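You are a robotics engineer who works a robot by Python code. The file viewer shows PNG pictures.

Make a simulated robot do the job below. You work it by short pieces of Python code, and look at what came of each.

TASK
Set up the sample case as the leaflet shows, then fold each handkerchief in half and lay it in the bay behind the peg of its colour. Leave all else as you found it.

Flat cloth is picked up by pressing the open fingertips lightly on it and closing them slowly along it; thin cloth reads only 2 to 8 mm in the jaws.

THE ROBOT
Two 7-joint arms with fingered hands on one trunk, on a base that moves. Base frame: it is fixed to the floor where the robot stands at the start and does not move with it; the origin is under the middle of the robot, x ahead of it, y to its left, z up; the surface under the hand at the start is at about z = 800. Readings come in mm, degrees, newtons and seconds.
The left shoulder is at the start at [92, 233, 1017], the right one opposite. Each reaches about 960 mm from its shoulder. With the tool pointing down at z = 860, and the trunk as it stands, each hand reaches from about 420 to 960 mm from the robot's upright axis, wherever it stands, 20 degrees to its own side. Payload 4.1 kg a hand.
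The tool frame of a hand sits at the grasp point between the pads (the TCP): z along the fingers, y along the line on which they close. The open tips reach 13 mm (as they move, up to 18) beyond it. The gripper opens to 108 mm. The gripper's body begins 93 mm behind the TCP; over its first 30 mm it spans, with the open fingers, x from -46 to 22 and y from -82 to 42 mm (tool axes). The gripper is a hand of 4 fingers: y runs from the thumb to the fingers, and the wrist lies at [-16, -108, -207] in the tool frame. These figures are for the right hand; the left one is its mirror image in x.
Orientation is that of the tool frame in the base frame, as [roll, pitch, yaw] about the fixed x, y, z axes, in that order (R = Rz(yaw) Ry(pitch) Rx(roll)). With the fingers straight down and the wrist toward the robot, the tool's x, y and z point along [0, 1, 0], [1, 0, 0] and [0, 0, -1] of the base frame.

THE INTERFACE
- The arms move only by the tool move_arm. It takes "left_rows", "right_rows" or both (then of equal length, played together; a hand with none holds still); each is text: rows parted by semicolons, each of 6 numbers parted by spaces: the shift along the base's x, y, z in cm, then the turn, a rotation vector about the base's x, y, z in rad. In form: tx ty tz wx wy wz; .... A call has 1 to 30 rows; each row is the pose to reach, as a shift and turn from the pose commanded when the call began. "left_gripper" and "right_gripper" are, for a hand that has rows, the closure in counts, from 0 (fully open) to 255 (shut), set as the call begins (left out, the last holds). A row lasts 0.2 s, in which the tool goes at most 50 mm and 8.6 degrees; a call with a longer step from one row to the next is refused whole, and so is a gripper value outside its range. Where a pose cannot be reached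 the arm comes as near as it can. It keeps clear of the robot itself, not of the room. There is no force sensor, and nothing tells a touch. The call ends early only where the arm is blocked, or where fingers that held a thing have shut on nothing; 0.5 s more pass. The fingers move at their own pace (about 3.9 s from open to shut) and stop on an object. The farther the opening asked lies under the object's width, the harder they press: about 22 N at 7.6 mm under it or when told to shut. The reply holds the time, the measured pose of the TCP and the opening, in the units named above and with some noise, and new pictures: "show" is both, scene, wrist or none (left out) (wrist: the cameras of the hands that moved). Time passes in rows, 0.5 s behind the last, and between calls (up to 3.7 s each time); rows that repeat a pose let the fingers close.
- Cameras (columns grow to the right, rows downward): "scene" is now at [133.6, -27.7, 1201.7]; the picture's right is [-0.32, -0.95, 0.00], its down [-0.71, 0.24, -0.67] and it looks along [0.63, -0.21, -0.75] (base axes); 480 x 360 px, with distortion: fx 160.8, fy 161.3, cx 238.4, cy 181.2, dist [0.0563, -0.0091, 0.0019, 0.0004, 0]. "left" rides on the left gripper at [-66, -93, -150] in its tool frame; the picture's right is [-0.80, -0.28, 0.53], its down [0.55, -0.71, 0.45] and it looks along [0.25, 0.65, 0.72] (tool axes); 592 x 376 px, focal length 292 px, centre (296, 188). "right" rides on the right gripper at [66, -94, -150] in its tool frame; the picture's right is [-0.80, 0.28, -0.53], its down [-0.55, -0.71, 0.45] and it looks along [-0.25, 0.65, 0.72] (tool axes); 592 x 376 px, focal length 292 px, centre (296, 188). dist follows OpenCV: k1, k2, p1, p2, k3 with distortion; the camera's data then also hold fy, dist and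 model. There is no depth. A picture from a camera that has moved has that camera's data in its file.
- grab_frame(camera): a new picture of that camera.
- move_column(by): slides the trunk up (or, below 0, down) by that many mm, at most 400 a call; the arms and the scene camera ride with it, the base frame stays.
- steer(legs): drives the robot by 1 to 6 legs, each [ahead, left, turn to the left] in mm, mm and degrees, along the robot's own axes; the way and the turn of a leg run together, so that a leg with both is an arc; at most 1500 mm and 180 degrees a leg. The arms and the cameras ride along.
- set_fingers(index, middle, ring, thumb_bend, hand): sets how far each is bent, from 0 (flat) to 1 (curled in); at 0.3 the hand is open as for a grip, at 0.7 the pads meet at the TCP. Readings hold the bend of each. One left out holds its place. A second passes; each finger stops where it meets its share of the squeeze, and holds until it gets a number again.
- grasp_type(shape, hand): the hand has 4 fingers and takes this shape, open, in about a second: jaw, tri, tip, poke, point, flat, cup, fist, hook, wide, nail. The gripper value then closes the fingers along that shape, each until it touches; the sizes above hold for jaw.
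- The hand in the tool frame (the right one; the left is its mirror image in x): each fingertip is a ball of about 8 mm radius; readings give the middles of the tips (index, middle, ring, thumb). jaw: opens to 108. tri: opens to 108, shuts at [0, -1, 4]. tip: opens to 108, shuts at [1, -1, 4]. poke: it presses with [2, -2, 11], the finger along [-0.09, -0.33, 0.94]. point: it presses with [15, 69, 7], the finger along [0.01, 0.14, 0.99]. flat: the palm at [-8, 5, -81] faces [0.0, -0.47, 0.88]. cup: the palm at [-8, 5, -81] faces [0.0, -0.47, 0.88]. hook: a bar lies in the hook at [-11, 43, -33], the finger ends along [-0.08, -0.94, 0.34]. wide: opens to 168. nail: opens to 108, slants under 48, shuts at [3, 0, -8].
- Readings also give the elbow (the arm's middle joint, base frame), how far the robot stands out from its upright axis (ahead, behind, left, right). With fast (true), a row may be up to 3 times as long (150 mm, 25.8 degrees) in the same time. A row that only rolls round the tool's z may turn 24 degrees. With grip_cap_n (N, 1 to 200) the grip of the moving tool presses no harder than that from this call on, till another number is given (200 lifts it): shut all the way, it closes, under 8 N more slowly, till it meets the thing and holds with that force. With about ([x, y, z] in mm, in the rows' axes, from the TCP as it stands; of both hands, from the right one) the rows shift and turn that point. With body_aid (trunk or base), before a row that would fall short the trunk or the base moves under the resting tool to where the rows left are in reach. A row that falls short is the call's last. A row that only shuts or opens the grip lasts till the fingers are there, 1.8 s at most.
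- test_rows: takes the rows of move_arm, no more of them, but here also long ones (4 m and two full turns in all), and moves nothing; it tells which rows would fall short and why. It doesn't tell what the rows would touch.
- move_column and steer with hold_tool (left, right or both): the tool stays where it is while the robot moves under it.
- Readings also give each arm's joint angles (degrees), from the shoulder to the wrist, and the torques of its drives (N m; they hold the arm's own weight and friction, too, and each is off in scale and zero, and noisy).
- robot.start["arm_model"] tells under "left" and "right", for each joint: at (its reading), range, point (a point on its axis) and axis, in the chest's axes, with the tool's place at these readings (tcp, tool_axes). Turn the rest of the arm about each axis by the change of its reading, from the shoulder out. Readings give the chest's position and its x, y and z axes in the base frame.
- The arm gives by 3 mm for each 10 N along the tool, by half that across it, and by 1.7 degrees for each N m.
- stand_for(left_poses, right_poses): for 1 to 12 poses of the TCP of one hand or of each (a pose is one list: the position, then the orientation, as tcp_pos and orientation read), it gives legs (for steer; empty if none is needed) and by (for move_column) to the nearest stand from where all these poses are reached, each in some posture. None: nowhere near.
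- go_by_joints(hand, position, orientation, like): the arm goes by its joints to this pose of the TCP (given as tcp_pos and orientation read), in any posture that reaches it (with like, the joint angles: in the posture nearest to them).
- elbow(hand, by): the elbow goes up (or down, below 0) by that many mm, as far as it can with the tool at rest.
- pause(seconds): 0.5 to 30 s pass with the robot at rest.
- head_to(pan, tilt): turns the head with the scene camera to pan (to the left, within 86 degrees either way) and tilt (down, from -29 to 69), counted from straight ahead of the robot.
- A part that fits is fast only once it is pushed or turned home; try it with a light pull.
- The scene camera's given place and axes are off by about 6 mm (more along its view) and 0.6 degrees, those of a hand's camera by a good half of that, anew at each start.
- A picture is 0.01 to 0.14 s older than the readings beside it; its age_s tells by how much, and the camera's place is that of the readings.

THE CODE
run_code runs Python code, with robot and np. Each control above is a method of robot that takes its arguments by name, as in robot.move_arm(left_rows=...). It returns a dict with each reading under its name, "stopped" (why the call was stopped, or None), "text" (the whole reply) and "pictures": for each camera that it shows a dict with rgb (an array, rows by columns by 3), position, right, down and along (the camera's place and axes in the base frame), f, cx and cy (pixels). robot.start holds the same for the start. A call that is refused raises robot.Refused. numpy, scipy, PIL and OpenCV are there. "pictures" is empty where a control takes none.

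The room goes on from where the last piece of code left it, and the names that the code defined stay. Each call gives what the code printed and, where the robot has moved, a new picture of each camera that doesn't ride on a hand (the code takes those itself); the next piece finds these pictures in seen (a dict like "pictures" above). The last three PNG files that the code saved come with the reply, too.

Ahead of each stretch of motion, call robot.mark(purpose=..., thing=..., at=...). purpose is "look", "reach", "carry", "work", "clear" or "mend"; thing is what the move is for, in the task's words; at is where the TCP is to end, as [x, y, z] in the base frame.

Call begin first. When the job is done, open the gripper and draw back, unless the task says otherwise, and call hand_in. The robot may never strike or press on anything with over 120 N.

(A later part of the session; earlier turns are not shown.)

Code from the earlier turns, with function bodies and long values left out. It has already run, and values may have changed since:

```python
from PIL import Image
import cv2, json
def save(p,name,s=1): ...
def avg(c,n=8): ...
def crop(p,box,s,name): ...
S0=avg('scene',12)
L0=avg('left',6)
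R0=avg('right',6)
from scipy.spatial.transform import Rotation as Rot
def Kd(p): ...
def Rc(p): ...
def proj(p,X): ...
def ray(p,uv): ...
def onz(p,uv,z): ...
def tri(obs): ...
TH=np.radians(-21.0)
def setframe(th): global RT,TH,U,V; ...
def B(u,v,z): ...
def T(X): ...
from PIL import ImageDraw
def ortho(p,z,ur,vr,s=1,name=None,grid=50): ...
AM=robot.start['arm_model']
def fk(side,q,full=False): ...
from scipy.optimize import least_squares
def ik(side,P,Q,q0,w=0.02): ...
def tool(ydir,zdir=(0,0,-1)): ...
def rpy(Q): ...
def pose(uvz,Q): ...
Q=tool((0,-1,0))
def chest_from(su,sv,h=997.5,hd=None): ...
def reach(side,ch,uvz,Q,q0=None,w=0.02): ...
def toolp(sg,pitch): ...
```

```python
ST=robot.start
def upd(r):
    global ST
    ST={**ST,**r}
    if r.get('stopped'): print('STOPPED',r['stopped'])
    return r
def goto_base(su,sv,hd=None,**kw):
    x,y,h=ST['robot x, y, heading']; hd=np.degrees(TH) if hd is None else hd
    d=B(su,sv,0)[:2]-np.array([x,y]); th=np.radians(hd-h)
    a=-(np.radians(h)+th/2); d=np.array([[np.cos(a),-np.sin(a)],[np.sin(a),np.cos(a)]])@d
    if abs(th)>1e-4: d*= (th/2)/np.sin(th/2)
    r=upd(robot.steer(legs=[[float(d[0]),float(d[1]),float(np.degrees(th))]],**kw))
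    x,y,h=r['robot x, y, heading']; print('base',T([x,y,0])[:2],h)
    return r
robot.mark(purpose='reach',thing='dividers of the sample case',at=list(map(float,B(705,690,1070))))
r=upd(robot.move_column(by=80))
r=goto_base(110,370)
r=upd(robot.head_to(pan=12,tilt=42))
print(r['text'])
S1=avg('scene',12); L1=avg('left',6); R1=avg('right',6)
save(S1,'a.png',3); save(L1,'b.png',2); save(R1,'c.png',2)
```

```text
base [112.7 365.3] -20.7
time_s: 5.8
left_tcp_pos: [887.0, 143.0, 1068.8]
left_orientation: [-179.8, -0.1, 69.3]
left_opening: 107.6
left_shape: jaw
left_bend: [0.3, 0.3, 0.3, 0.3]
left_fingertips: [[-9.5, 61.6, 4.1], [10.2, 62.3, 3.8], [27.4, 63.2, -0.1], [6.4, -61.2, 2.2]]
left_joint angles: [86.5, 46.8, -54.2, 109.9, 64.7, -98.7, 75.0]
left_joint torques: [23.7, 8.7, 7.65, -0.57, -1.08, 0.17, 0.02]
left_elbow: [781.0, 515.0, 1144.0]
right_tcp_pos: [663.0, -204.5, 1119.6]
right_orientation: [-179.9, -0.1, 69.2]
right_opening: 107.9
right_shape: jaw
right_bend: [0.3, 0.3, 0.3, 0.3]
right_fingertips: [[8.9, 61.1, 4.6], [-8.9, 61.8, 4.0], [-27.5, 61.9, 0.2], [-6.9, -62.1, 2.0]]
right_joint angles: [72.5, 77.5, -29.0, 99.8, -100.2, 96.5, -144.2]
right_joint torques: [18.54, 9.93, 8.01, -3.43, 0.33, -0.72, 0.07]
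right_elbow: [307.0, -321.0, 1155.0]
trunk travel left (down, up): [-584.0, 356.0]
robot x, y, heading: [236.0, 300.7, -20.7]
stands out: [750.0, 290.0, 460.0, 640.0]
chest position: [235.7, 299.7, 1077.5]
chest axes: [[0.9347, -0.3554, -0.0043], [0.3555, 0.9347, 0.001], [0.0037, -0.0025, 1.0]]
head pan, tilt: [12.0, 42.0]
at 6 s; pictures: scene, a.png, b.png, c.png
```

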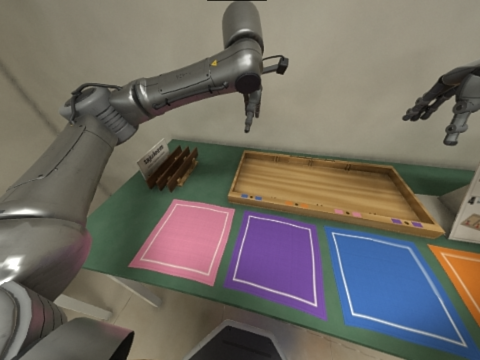

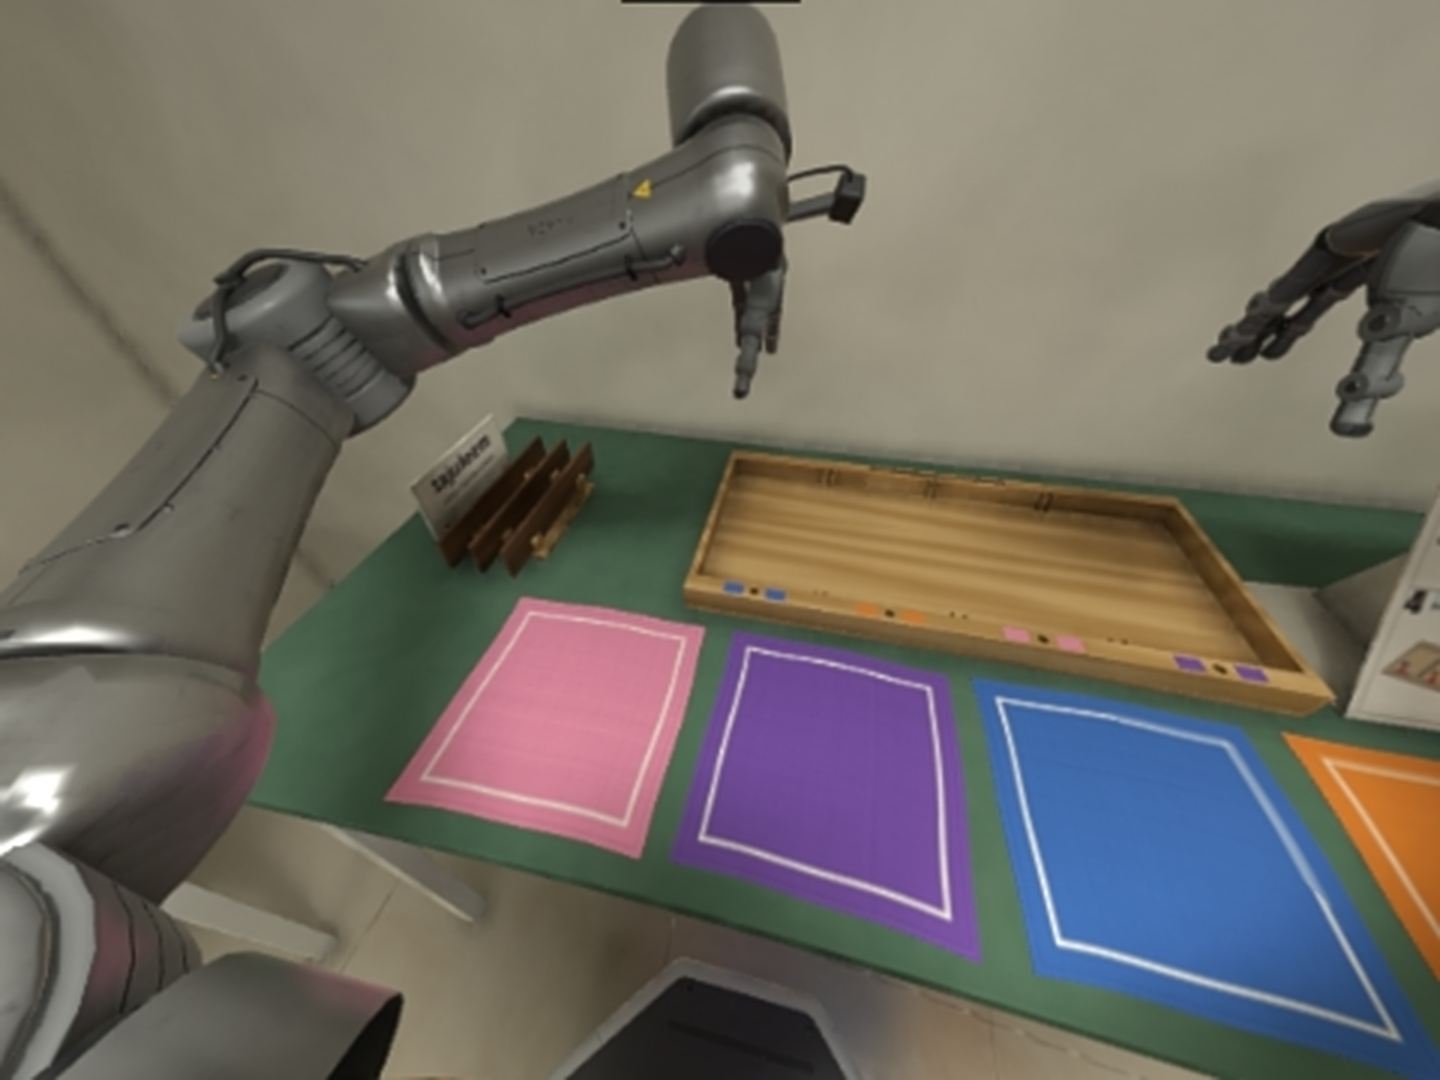

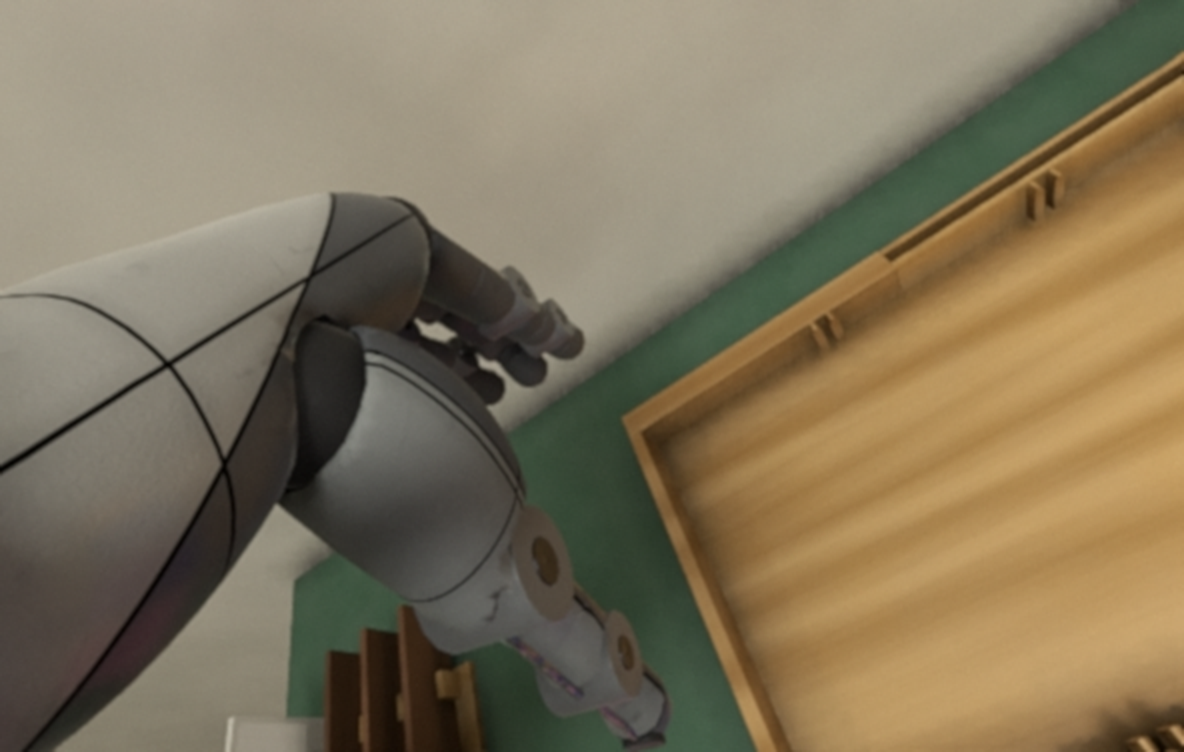

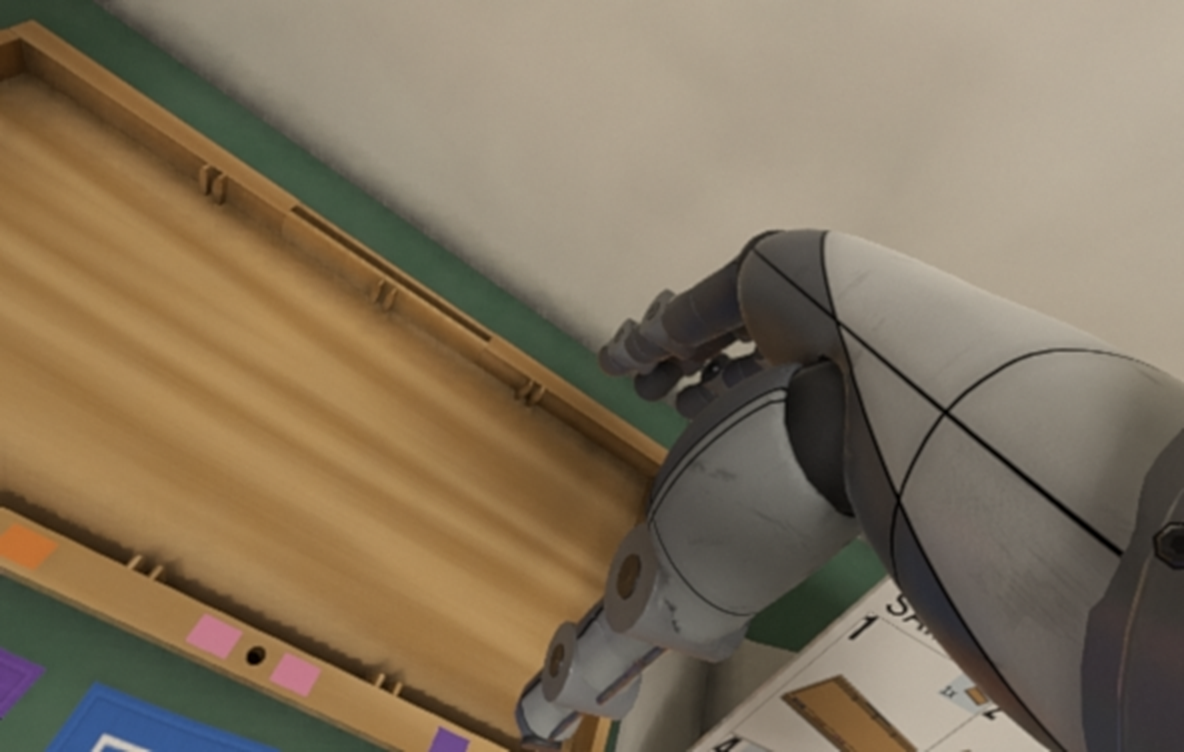

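```python
def sheet(items,name,cols=4):
    ims=[i if isinstance(i,Image.Image) else Image.fromarray(i) for i in items]
    w=max(i.width for i in ims);h=max(i.height for i in ims);rows=-(-len(ims)//cols)
    S=Image.new('RGB',(cols*(w+4),rows*(h+4)),(255,255,255))
    for k,i in enumerate(ims): S.paste(i,((k%cols)*(w+4),(k//cols)*(h+4)))
    S.save(name)
def zoom(p,c,hw=20,s=9,lab='',pts=(),gain=1.0,step=10):
    x0,y0=int(round(c[0]))-hw,int(round(c[1]))-hw
    M=np.array([[1/s,0,x0],[0,1/s,y0]])
    im=cv2.warpAffine(p['rgb'],M,(2*hw*s,2*hw*s),flags=cv2.INTER_CUBIC|cv2.WARP_INVERSE_MAP)
    I=Image.fromarray(np.clip(im*float(gain),0,255).astype(np.uint8));d=ImageDraw.Draw(I,'RGBA')
    for x in range(-(-x0//step)*step,x0+2*hw,step): d.line([((x-x0)*s,0),((x-x0)*s,I.height)],fill=(0,255,255,50)); d.text(((x-x0)*s+2,0),str(x),fill=(0,255,255,255))
    for y in range(-(-y0//step)*step,y0+2*hw,step): d.line([(0,(y-y0)*s),(I.width,(y-y0)*s)],fill=(0,255,255,50)); d.text((0,(y-y0)*s+1),str(y),fill=(0,255,255,255))
    for q in pts:
        x,y=(q[0]-x0)*s,(q[1]-y0)*s; d.ellipse([x-2,y-2,x+2,y+2],fill=(255,0,0,255))
    d.text((I.width-90,I.height-14),lab,fill=(255,255,255,255))
    return I
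def oz(p,z,c,hw=25,s=7,lab='',gain=1.2,grid=10,hv=None):
    hv=hv or hw
    ur=(c[0]-hw,c[0]+hw);vr=(c[1]-hv,c[1]+hv)
    im=ortho(p,z,ur,vr,s)
    I=Image.fromarray(np.clip(im*float(gain),0,255).astype(np.uint8));d=ImageDraw.Draw(I,'RGBA')
    for u in np.arange(np.ceil(ur[0]/grid)*grid,ur[1],grid):
        y=(ur[1]-u)*s; d.line([(0,y),(I.width,y)],fill=(0,255,255,50)); d.text((2,y),str(int(u)),fill=(0,255,255,255))
    for v in np.arange(np.ceil(vr[0]/grid)*grid,vr[1],grid):
        x=(vr[1]-v)*s; d.line([(x,0),(x,I.height)],fill=(0,255,255,50)); d.text((x+2,2),str(int(v)),fill=(0,255,255,255))
    d.text((I.width-70,I.height-14),lab,fill=(255,255,255,255))
    return I
VW=dict(S0=S0,L0=L0,R0=R0,S1=S1,L1=L1,R1=R1)
sheet([oz(VW[k],850,(945,180),30,2.1,k,grid=50,hv=360) for k in ['L0','L1','R0','R1','S0','S1']],'a.png',1)
sheet([oz(VW[k],850,(655,180),30,2.1,k,grid=50,hv=360) for k in ['L0','L1','R0','R1','S0','S1']],'b.png',1)
sheet([zoom(S1,(168,165),40,11,gain=1.6),zoom(L1,(180,335),80,5,gain=1.6)],'c.png',2)
```

```text
at 6 s; pictures: a.png, b.png, c.png
```

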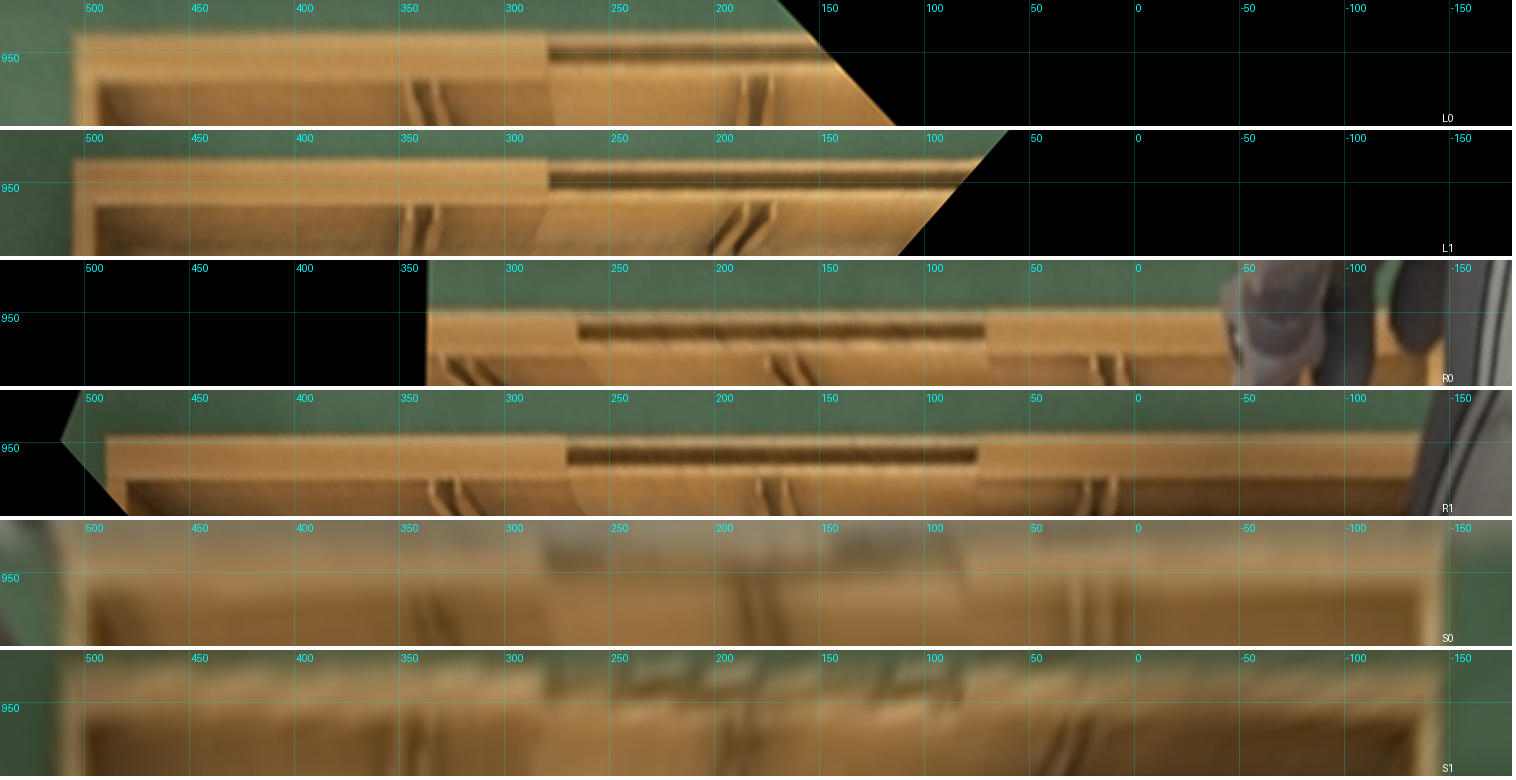

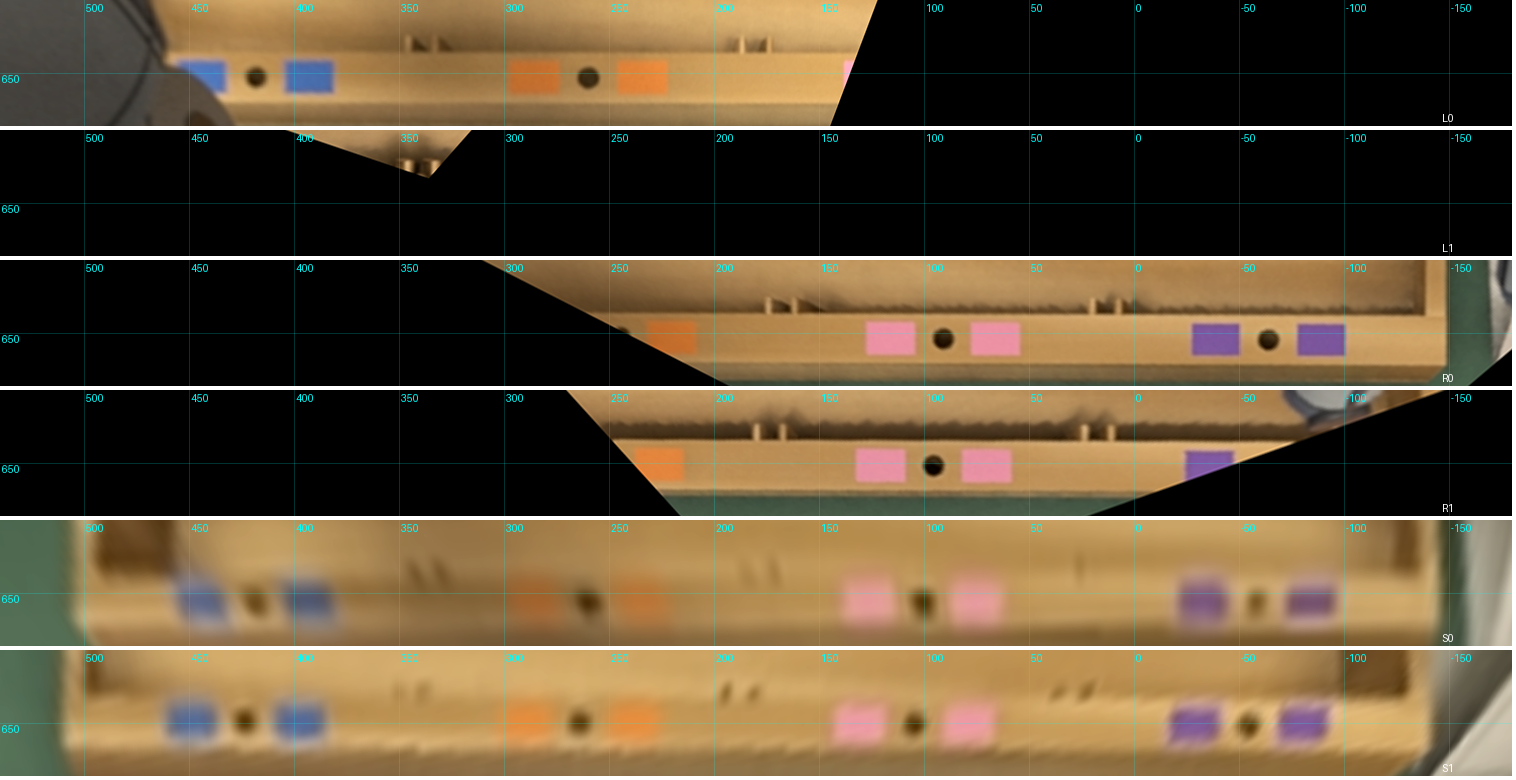

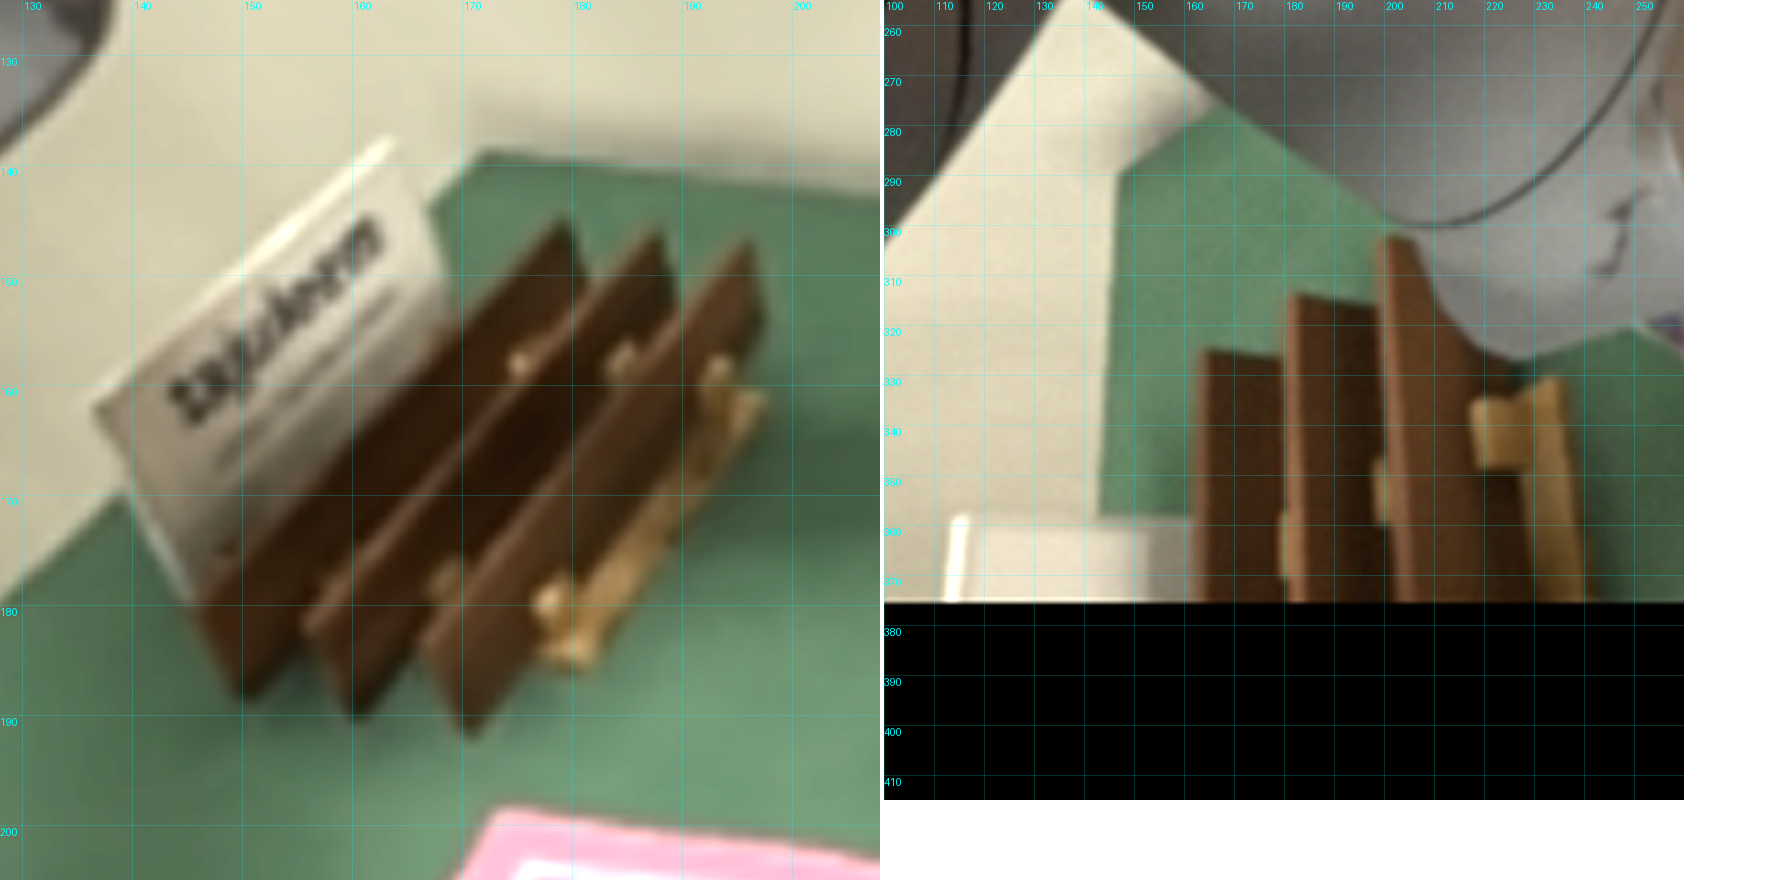

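```python
def tr(*obs):
    X,e=tri(obs); return T(X),np.round(np.abs(e).max(),1)
print('d1 far top',tr((S0,(89.7,100)),(S1,(195.7,146.3)),(L1,(200,302))))
print('d2 far top',tr((S0,(80,99.8)),(S1,(187.6,145.6)),(L1,(181.5,313.5))))
print('d3 far top',tr((S0,(70.5,99.5)),(S1,(179,144.7)),(L1,(163,325))))
print('d1 near top',tr((S0,(39,133.2)),(S1,(166.2,183))))
print('d2 near top',tr((S0,(25.7,132.7)),(S1,(155.6,181.7))))
print('d3 near top',tr((S0,(13,132.3)),(S1,(145.2,180.3))))
print('d1 near bot',tr((S0,(52.5,145.2)),(S1,(170.7,192.3))))
print('sign far top',tr((S0,(42,89.3)),(S1,(163.3,137.5)),(L1,(115.5,358))))
print('sign near top',T(onz(S1,(136.5,162),935)))
```

```text
d1 far top (array([909.3, 745.4, 869.5]), np.float64(2.7))
d2 far top (array([910. , 790.5, 868.1]), np.float64(2.3))
d3 far top (array([911.8, 838.1, 866.5]), np.float64(1.9))
d1 near top (array([639.7, 754.8, 862.8]), np.float64(0.3))
d2 near top (array([637.3, 797.2, 864.1]), np.float64(0.2))
d3 near top (array([637.3, 841.3, 863.6]), np.float64(0.1))
d1 near bot (array([639.4, 751.5, 812. ]), np.float64(0.3))
sign far top (array([872.5, 883.2, 919.9]), np.float64(3.5))
sign near top [656.8 858.7 935. ]
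at 6 s; pictures: none, as the robot has not moved
```

```python
from scipy.spatial.transform import Slerp
CMD={}
def meas(side,r=None):
    r=r or ST
    return np.array(r[side+'_tcp_pos'],float),Rot.from_euler('xyz',r[side+'_orientation'],degrees=True).as_matrix()
def sync(*sides):
    for s in sides or ('left','right'): CMD[s]=meas(s)
sync()
def path(start,wps,step=40,astep=7.5,n=None,ease=True,smooth=0):
    Ps=[start[0]]+[np.asarray(w[0],float) for w in wps]; Qs=[start[1]]+[w[1] for w in wps]
    L=[max(np.linalg.norm(Ps[i+1]-Ps[i])/step,np.degrees(Rot.from_matrix(Qs[i+1]@Qs[i].T).magnitude())/astep,1e-3) for i in range(len(wps))]
    s=np.r_[0,np.cumsum(L)]
    if n is None: n=max(1,int(np.ceil(s[-1]+(1.5 if ease and s[-1]>1.5 else 0)-1e-6)))
    w=np.ones(n)
    if ease and n>=4: w[0]=.55;w[-1]=.35;w[-2]=.75
    t=np.cumsum(w)/w.sum()*s[-1]; t[-1]=s[-1]
    sl=Slerp(s,Rot.from_matrix(Qs)); Pa=np.array(Ps)
    out=[]
    for k,ti in enumerate(t):
        ts=[ti]
        if smooth and k<n-1:
            h=min(smooth,ti,s[-1]-ti); ts=np.linspace(ti-h,ti+h,9)
        out.append((np.array([np.mean(np.interp(ts,s,Pa[:,j])) for j in range(3)]),sl(ti).as_matrix()))
    return out
def rows(side,pl):
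    P0,Q0=CMD[side]
    return '; '.join(' '.join([f'{x:.3f}' for x in (P-P0)/10]+[f'{x:.5f}' for x in Rot.from_matrix(Q@Q0.T).as_rotvec()]) for P,Q in pl)
def show(side):
    P,Q=meas(side); Pc,Qc=CMD[side]
    print(side,'uvz',T(P),'err',T(P-Pc),'rot',np.round(np.degrees(T(Rot.from_matrix(Q@Qc.T).as_rotvec())),2),'open',ST[side+'_opening'],'q',ST[side+'_joint angles'])
def play(left=None,right=None,lg=None,rg=None,quiet=False,**kw):
    a={}
    if left and right:
        n=max(len(left),len(right)); left=left+[left[-1]]*(n-len(left)); right=right+[right[-1]]*(n-len(right))
    if left: a['left_rows']=rows('left',left)
    if right: a['right_rows']=rows('right',right)
    if lg is not None: a['left_gripper']=int(lg)
    if rg is not None: a['right_gripper']=int(rg)
    r=upd(robot.move_arm(**a,**kw))
    if left: CMD['left']=left[-1]
    if right: CMD['right']=right[-1]
    if not quiet:
        for s,pl in(('left',left),('right',right)):
            if pl: show(s)
    extra=[l for l in r['text'].split('\n') if not any(l.startswith(k) for k in ('time_s','left_','right_','trunk travel','robot x','stands out','chest','head pan'))]
    if extra: print(extra)
    return r
def test(left=None,right=None):
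    a={}
    if left: a['left_rows']=rows('left',left)
    if right: a['right_rows']=rows('right',right)
    print(robot.test_rows(**a)['text'])
def cnt(mm): return int(round(255*(1-mm/108)))
def mark(purpose,thing,P): robot.mark(purpose=purpose,thing=thing,at=[round(float(x),1) for x in P])
def snap(side,name,n=6):
    p=avg(side,n); 
    if side!='scene': p['tool']=meas(side); p['tips']=np.array(ST[side+'_fingertips'])
    p['cam']=side; p['base']=tuple(ST['robot x, y, heading']); VW[name]=p; return p
QD=toolp(-1,15)
pl=path(CMD['left'],[(B(770,748,945),QD)])
print(len(pl)); test(left=pl)
```

```text
14
every row is in reach
left fingertips at the last pose, as now bent (base frame): [[957.0, 370.0, 940.0], [974.0, 362.0, 944.0], [989.0, 356.0, 953.0], [1015.0, 478.0, 946.0]]
at 6 s; pictures: scene
```

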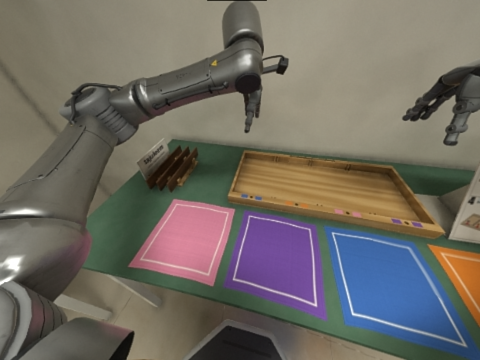

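```python
for k,(s,pz) in dict(L0=('left',robot.start),R0=('right',robot.start),L1=('left',ST),R1=('right',ST)).items():
    VW[k]['tool']=meas(s,pz); VW[k]['tips']=np.array(pz[s+'_fingertips']); VW[k]['cam']=s; VW[k]['base']=tuple(pz['robot x, y, heading'])
for k,pz in dict(S0=robot.start,S1=ST).items(): VW[k]['cam']='scene'; VW[k]['base']=tuple(pz['robot x, y, heading'])
mark('reach','first divider',B(772,748,846))
play(left=pl,lg=cnt(30))
L2=snap('left','L2'); save(L2,'a.png',2); print(ST['left_fingertips'])
```

```text
left uvz [769.2 749.  945.6] err [-0.8  1.   0.6] rot [-0.2  0.1  0.1] open 30.1 q [56.1, 73.0, -33.9, 91.0, 113.5, -78.8, -65.6]
["left joints allow a turn about the tool's z of: [130.0, -200.0]"]
[[-9.0, 22.2, 4.3], [9.8, 22.9, 4.9], [26.1, 23.3, 0.1], [0.9, -22.8, 3.2]]
at 10 s; pictures: scene, a.png
```

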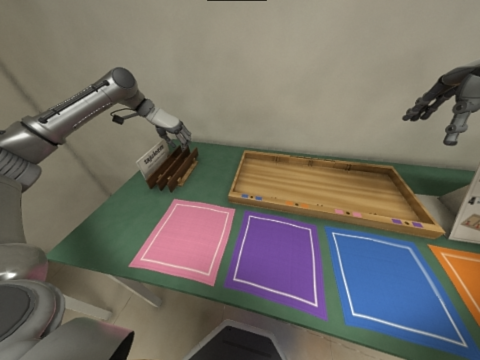

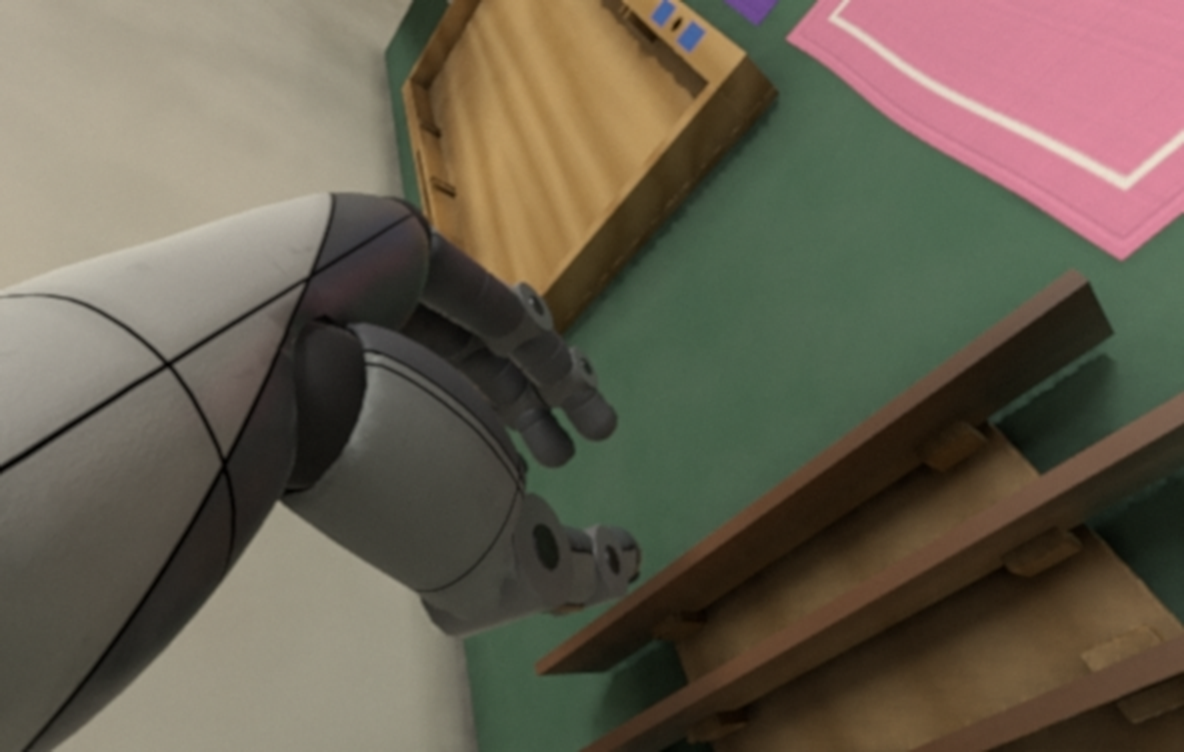

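```python
its=[]
for c in [(948,495),(940,338),(948,275),(940,178)]:
    for k in ['L0','L1','L2','R0','R1']:
        its.append(oz(VW[k],850,c,20,7,k))
sheet(its,'a.png',5)
its=[]
for c,ks in [((660,338),['L0','L1','L2']),((660,178),['L0','R0','R1']),((660,18),['R0','R1']),((940,18),['R0','R1']),((948,76),['R0','R1','L1']),((648,495),['L2']),((648,-140),['R0']),((948,-135),['L2'])]:
    for k in ks: its.append(oz(VW[k],850,c,20,7,k))
sheet(its,'b.png',5)
its=[]
for k in ['L0','L2','R0']:
    p=VW[k];P_,Q_=p['tool']; uv=proj(p,p['tips']@Q_.T+P_); print(k,uv)
    its.append(zoom(p,uv[:2].mean(0),35,7,k,uv,gain=1.8))
its.append(zoom(L2,(535,150),35,7,gain=1.8));its.append(zoom(L2,(285,330),35,7,gain=1.8));its.append(zoom(L2,(310,280),35,7,gain=1.8,pts=proj(L2,L2['tips']@L2['tool'][1].T+L2['tool'][0])))
sheet(its,'c.png',3)
```

```text
L0 [[287.1 174.8]
 [266.9 188. ]
 [247.  196.8]
 [323.4 354.3]]
L2 [[302.4 215.3]
 [281.  228.9]
 [258.9 238. ]
 [310.6 281.9]]
R0 [[304.2 177.8]
 [322.6 189.4]
 [343.6 200. ]
 [267.3 358. ]]
at 10 s; pictures: a.png, b.png, c.png
```

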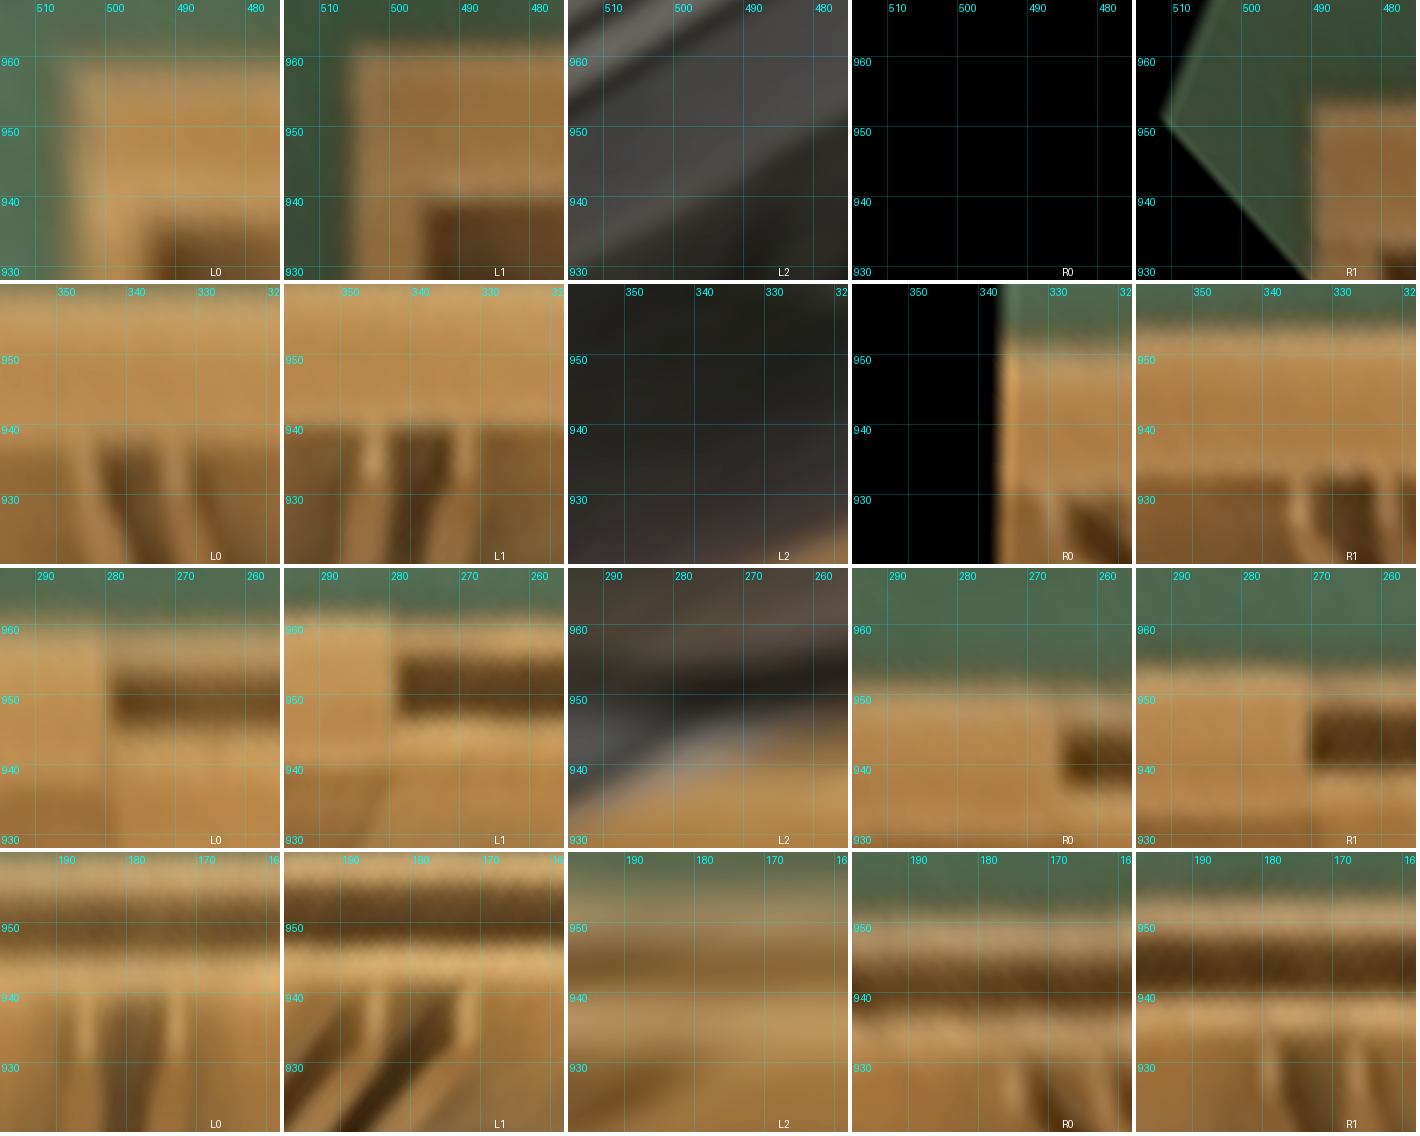

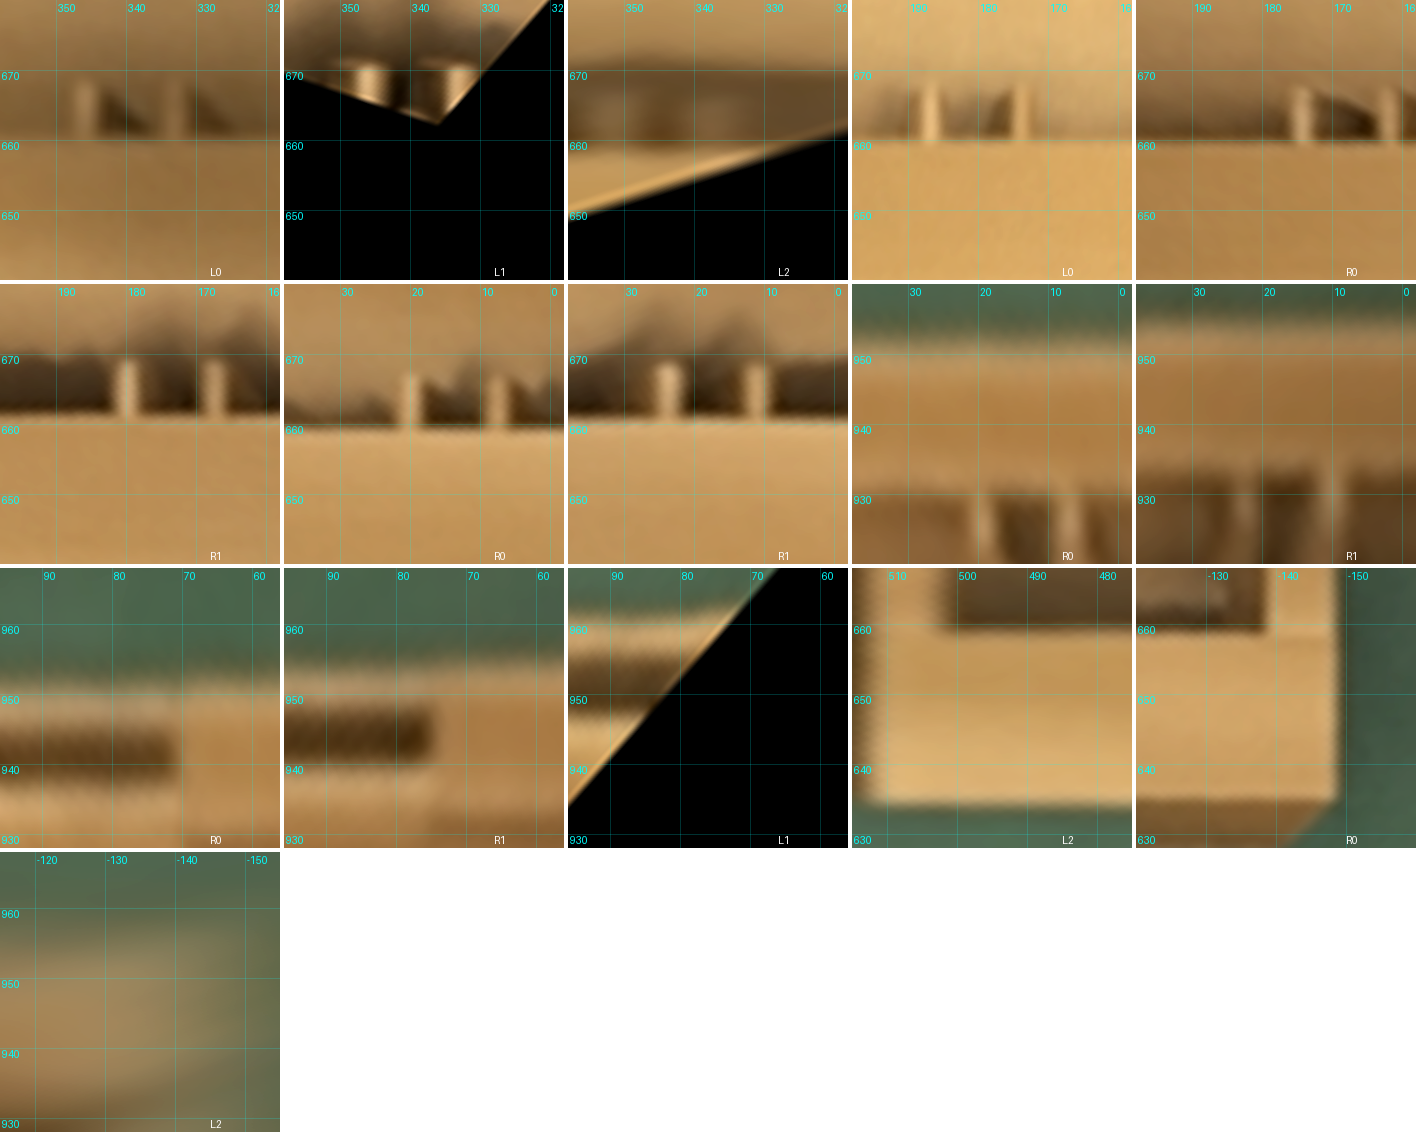

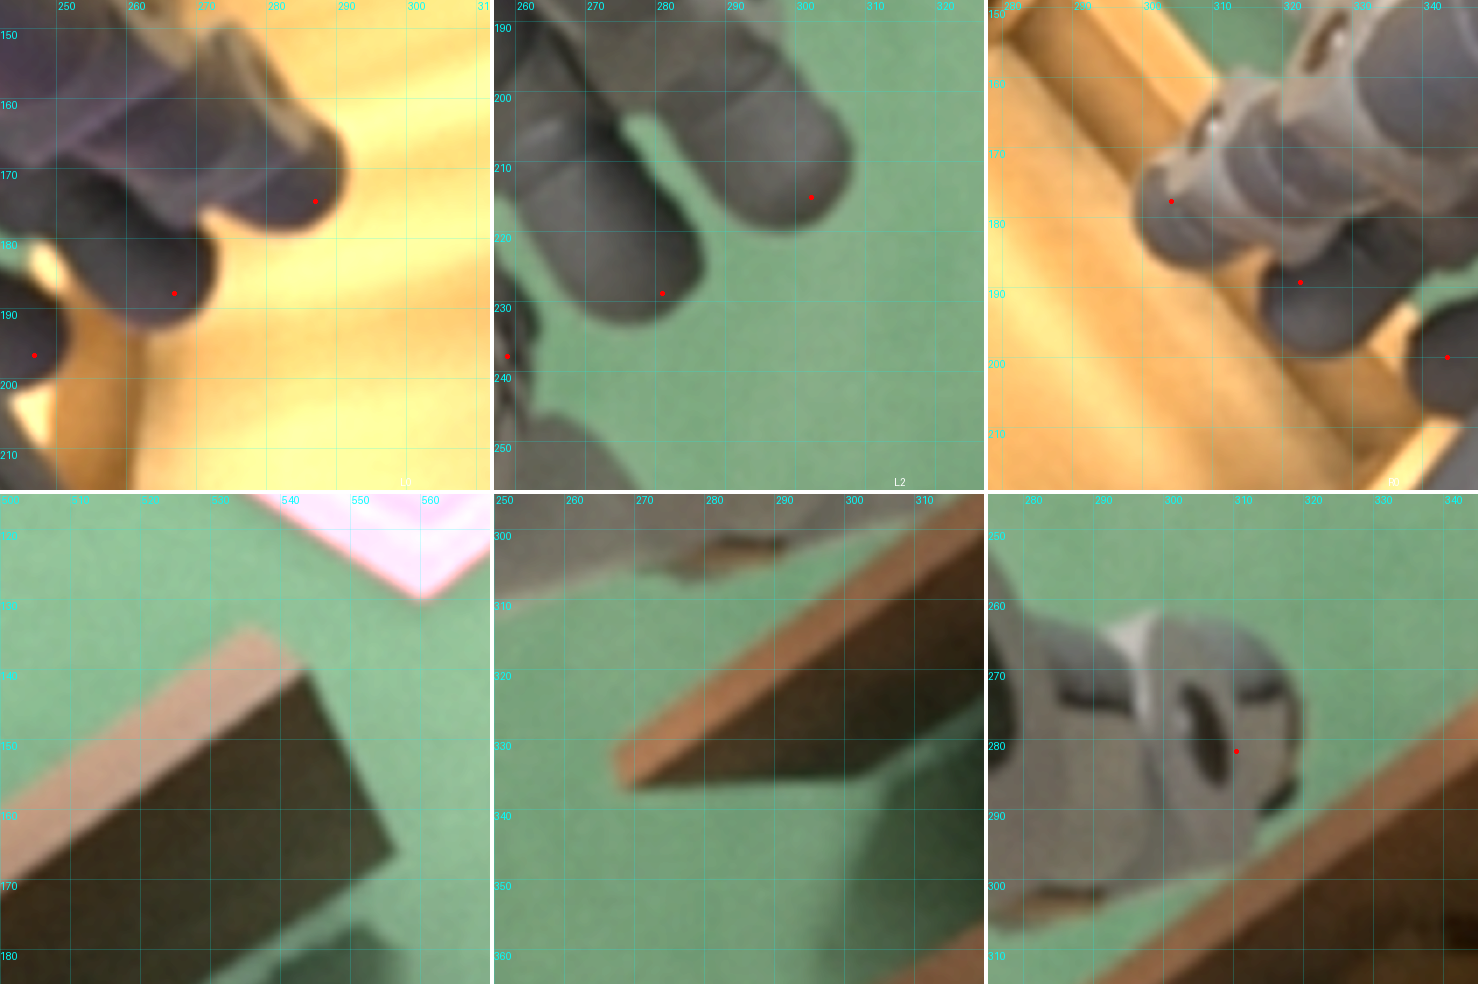

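```python
OBS=[]
def ob(k,name,u,v,z=850,sig=0.5,p=None): OBS.append((k,name,proj(p or VW[k],B(u,v,z)),sig))
def obpx(k,name,x,y,sig=0.5): OBS.append((k,name,np.array([x,y],float),sig))
for n,d in dict(BLo=dict(L0=(959,505),L1=(961,505.3),R1=(954,490.3)),BLi=dict(L0=(936,494),L1=(939.5,495),R1=(932.7,480.5)),
  b1=dict(L0=(936.5,339.5),L1=(939.8,338.8),R1=(932.8,328.8),R0=(930,323.1)),sl=dict(L0=(949,279.3),L1=(951.3,279),R0=(941,265.3),R1=(943.7,270.5)),
  b2m=dict(L0=(935,179.4),L1=(937,178.6),R0=(926.5,168.8),R1=(929.5,172.6)),f1=dict(L0=(668.3,339.3),L1=(670.8,339.6)),
  f2=dict(L0=(668,180.6),R0=(667.6,168.2),R1=(669.3,173.8)),f3=dict(R0=(667,13.9),R1=(668.8,17.5)),b3=dict(R0=(930.5,13.3),R1=(933.3,16.5)),
  sr=dict(R0=(941.7,70.8),R1=(944.3,74.6)),FLo=dict(L2=(634.5,512.5)),FLi=dict(L2=(659,502)),FRo=dict(R0=(635,-148.7)),FRi=dict(R0=(658.7,-138.5))).items():
    for k,(u,v) in d.items(): ob(k,n,u,v)
def blob(p,z,c,hu,hv,s=4):
    c=np.array(c,float)
    for it in range(4):
        im=ortho(p,z,(c[0]-hu,c[0]+hu),(c[1]-hv,c[1]+hv),s).astype(float)
        if (im.sum(-1)==0).mean()>0.02: return None
        bg=np.median(np.r_[im[0],im[-1],im[:,0],im[:,-1]],0)
        d=np.linalg.norm(im-bg,axis=-1); t=np.percentile(d,97)
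        w=np.clip((d/t-.35)/.3,0,1); yy,xx=np.indices(w.shape)
        c=np.array([c[0]+hu-(w*yy).sum()/w.sum()/s,c[1]+hv-(w*xx).sum()/w.sum()/s])
    return c
H0=dict(L0=dict(hb=(648,418),ho=(648,260)),L2=dict(hb=(647,424)),R0=dict(hp=(647,91),hv=(647,-64)),R1=dict(hp=(649,96)),
 S0=dict(hb=(646,419),ho=(645,260),hp=(645,100),hv=(645,-58)),S1=dict(hb=(650,423),ho=(650,264),hp=(649,105),hv=(648,-54)))
for k,d in H0.items():
    for n,c in d.items():
        cc=blob(VW[k],850,c,9,10); print(k,n,cc)
        if cc is not None: ob(k,n,*cc,sig=0.3)
its=[]
CC=dict(pkFL=(600,712),pkFR=(598,503),pvFL=(602,428),pvFR=(596,215),blFL=(598,145),blFR=(598,-65))
for n,c in CC.items():
    for k in ['S0','S1','L0','L2','R0','R1']: its.append(oz(VW[k],801,c,24,5,k+n,gain=1))
sheet(its,'a.png',6)
```

```text
L0 hb [648.5 418.2]
L0 ho [648.1 260. ]
L2 hb [646.4 424.9]
R0 hp [647.6  91. ]
R0 hv [646.9 -63.8]
R1 hp [649.1  95.6]
S0 hb [646.6 418.7]
S0 ho [645.9 260.2]
S0 hp [645.3 100.4]
S0 hv [644.8 -58.1]
S1 hb [651.5 423.5]
S1 ho [650.6 264.1]
S1 hp [649.7 104.8]
S1 hv [648.9 -54.3]
at 10 s; pictures: a.png
```

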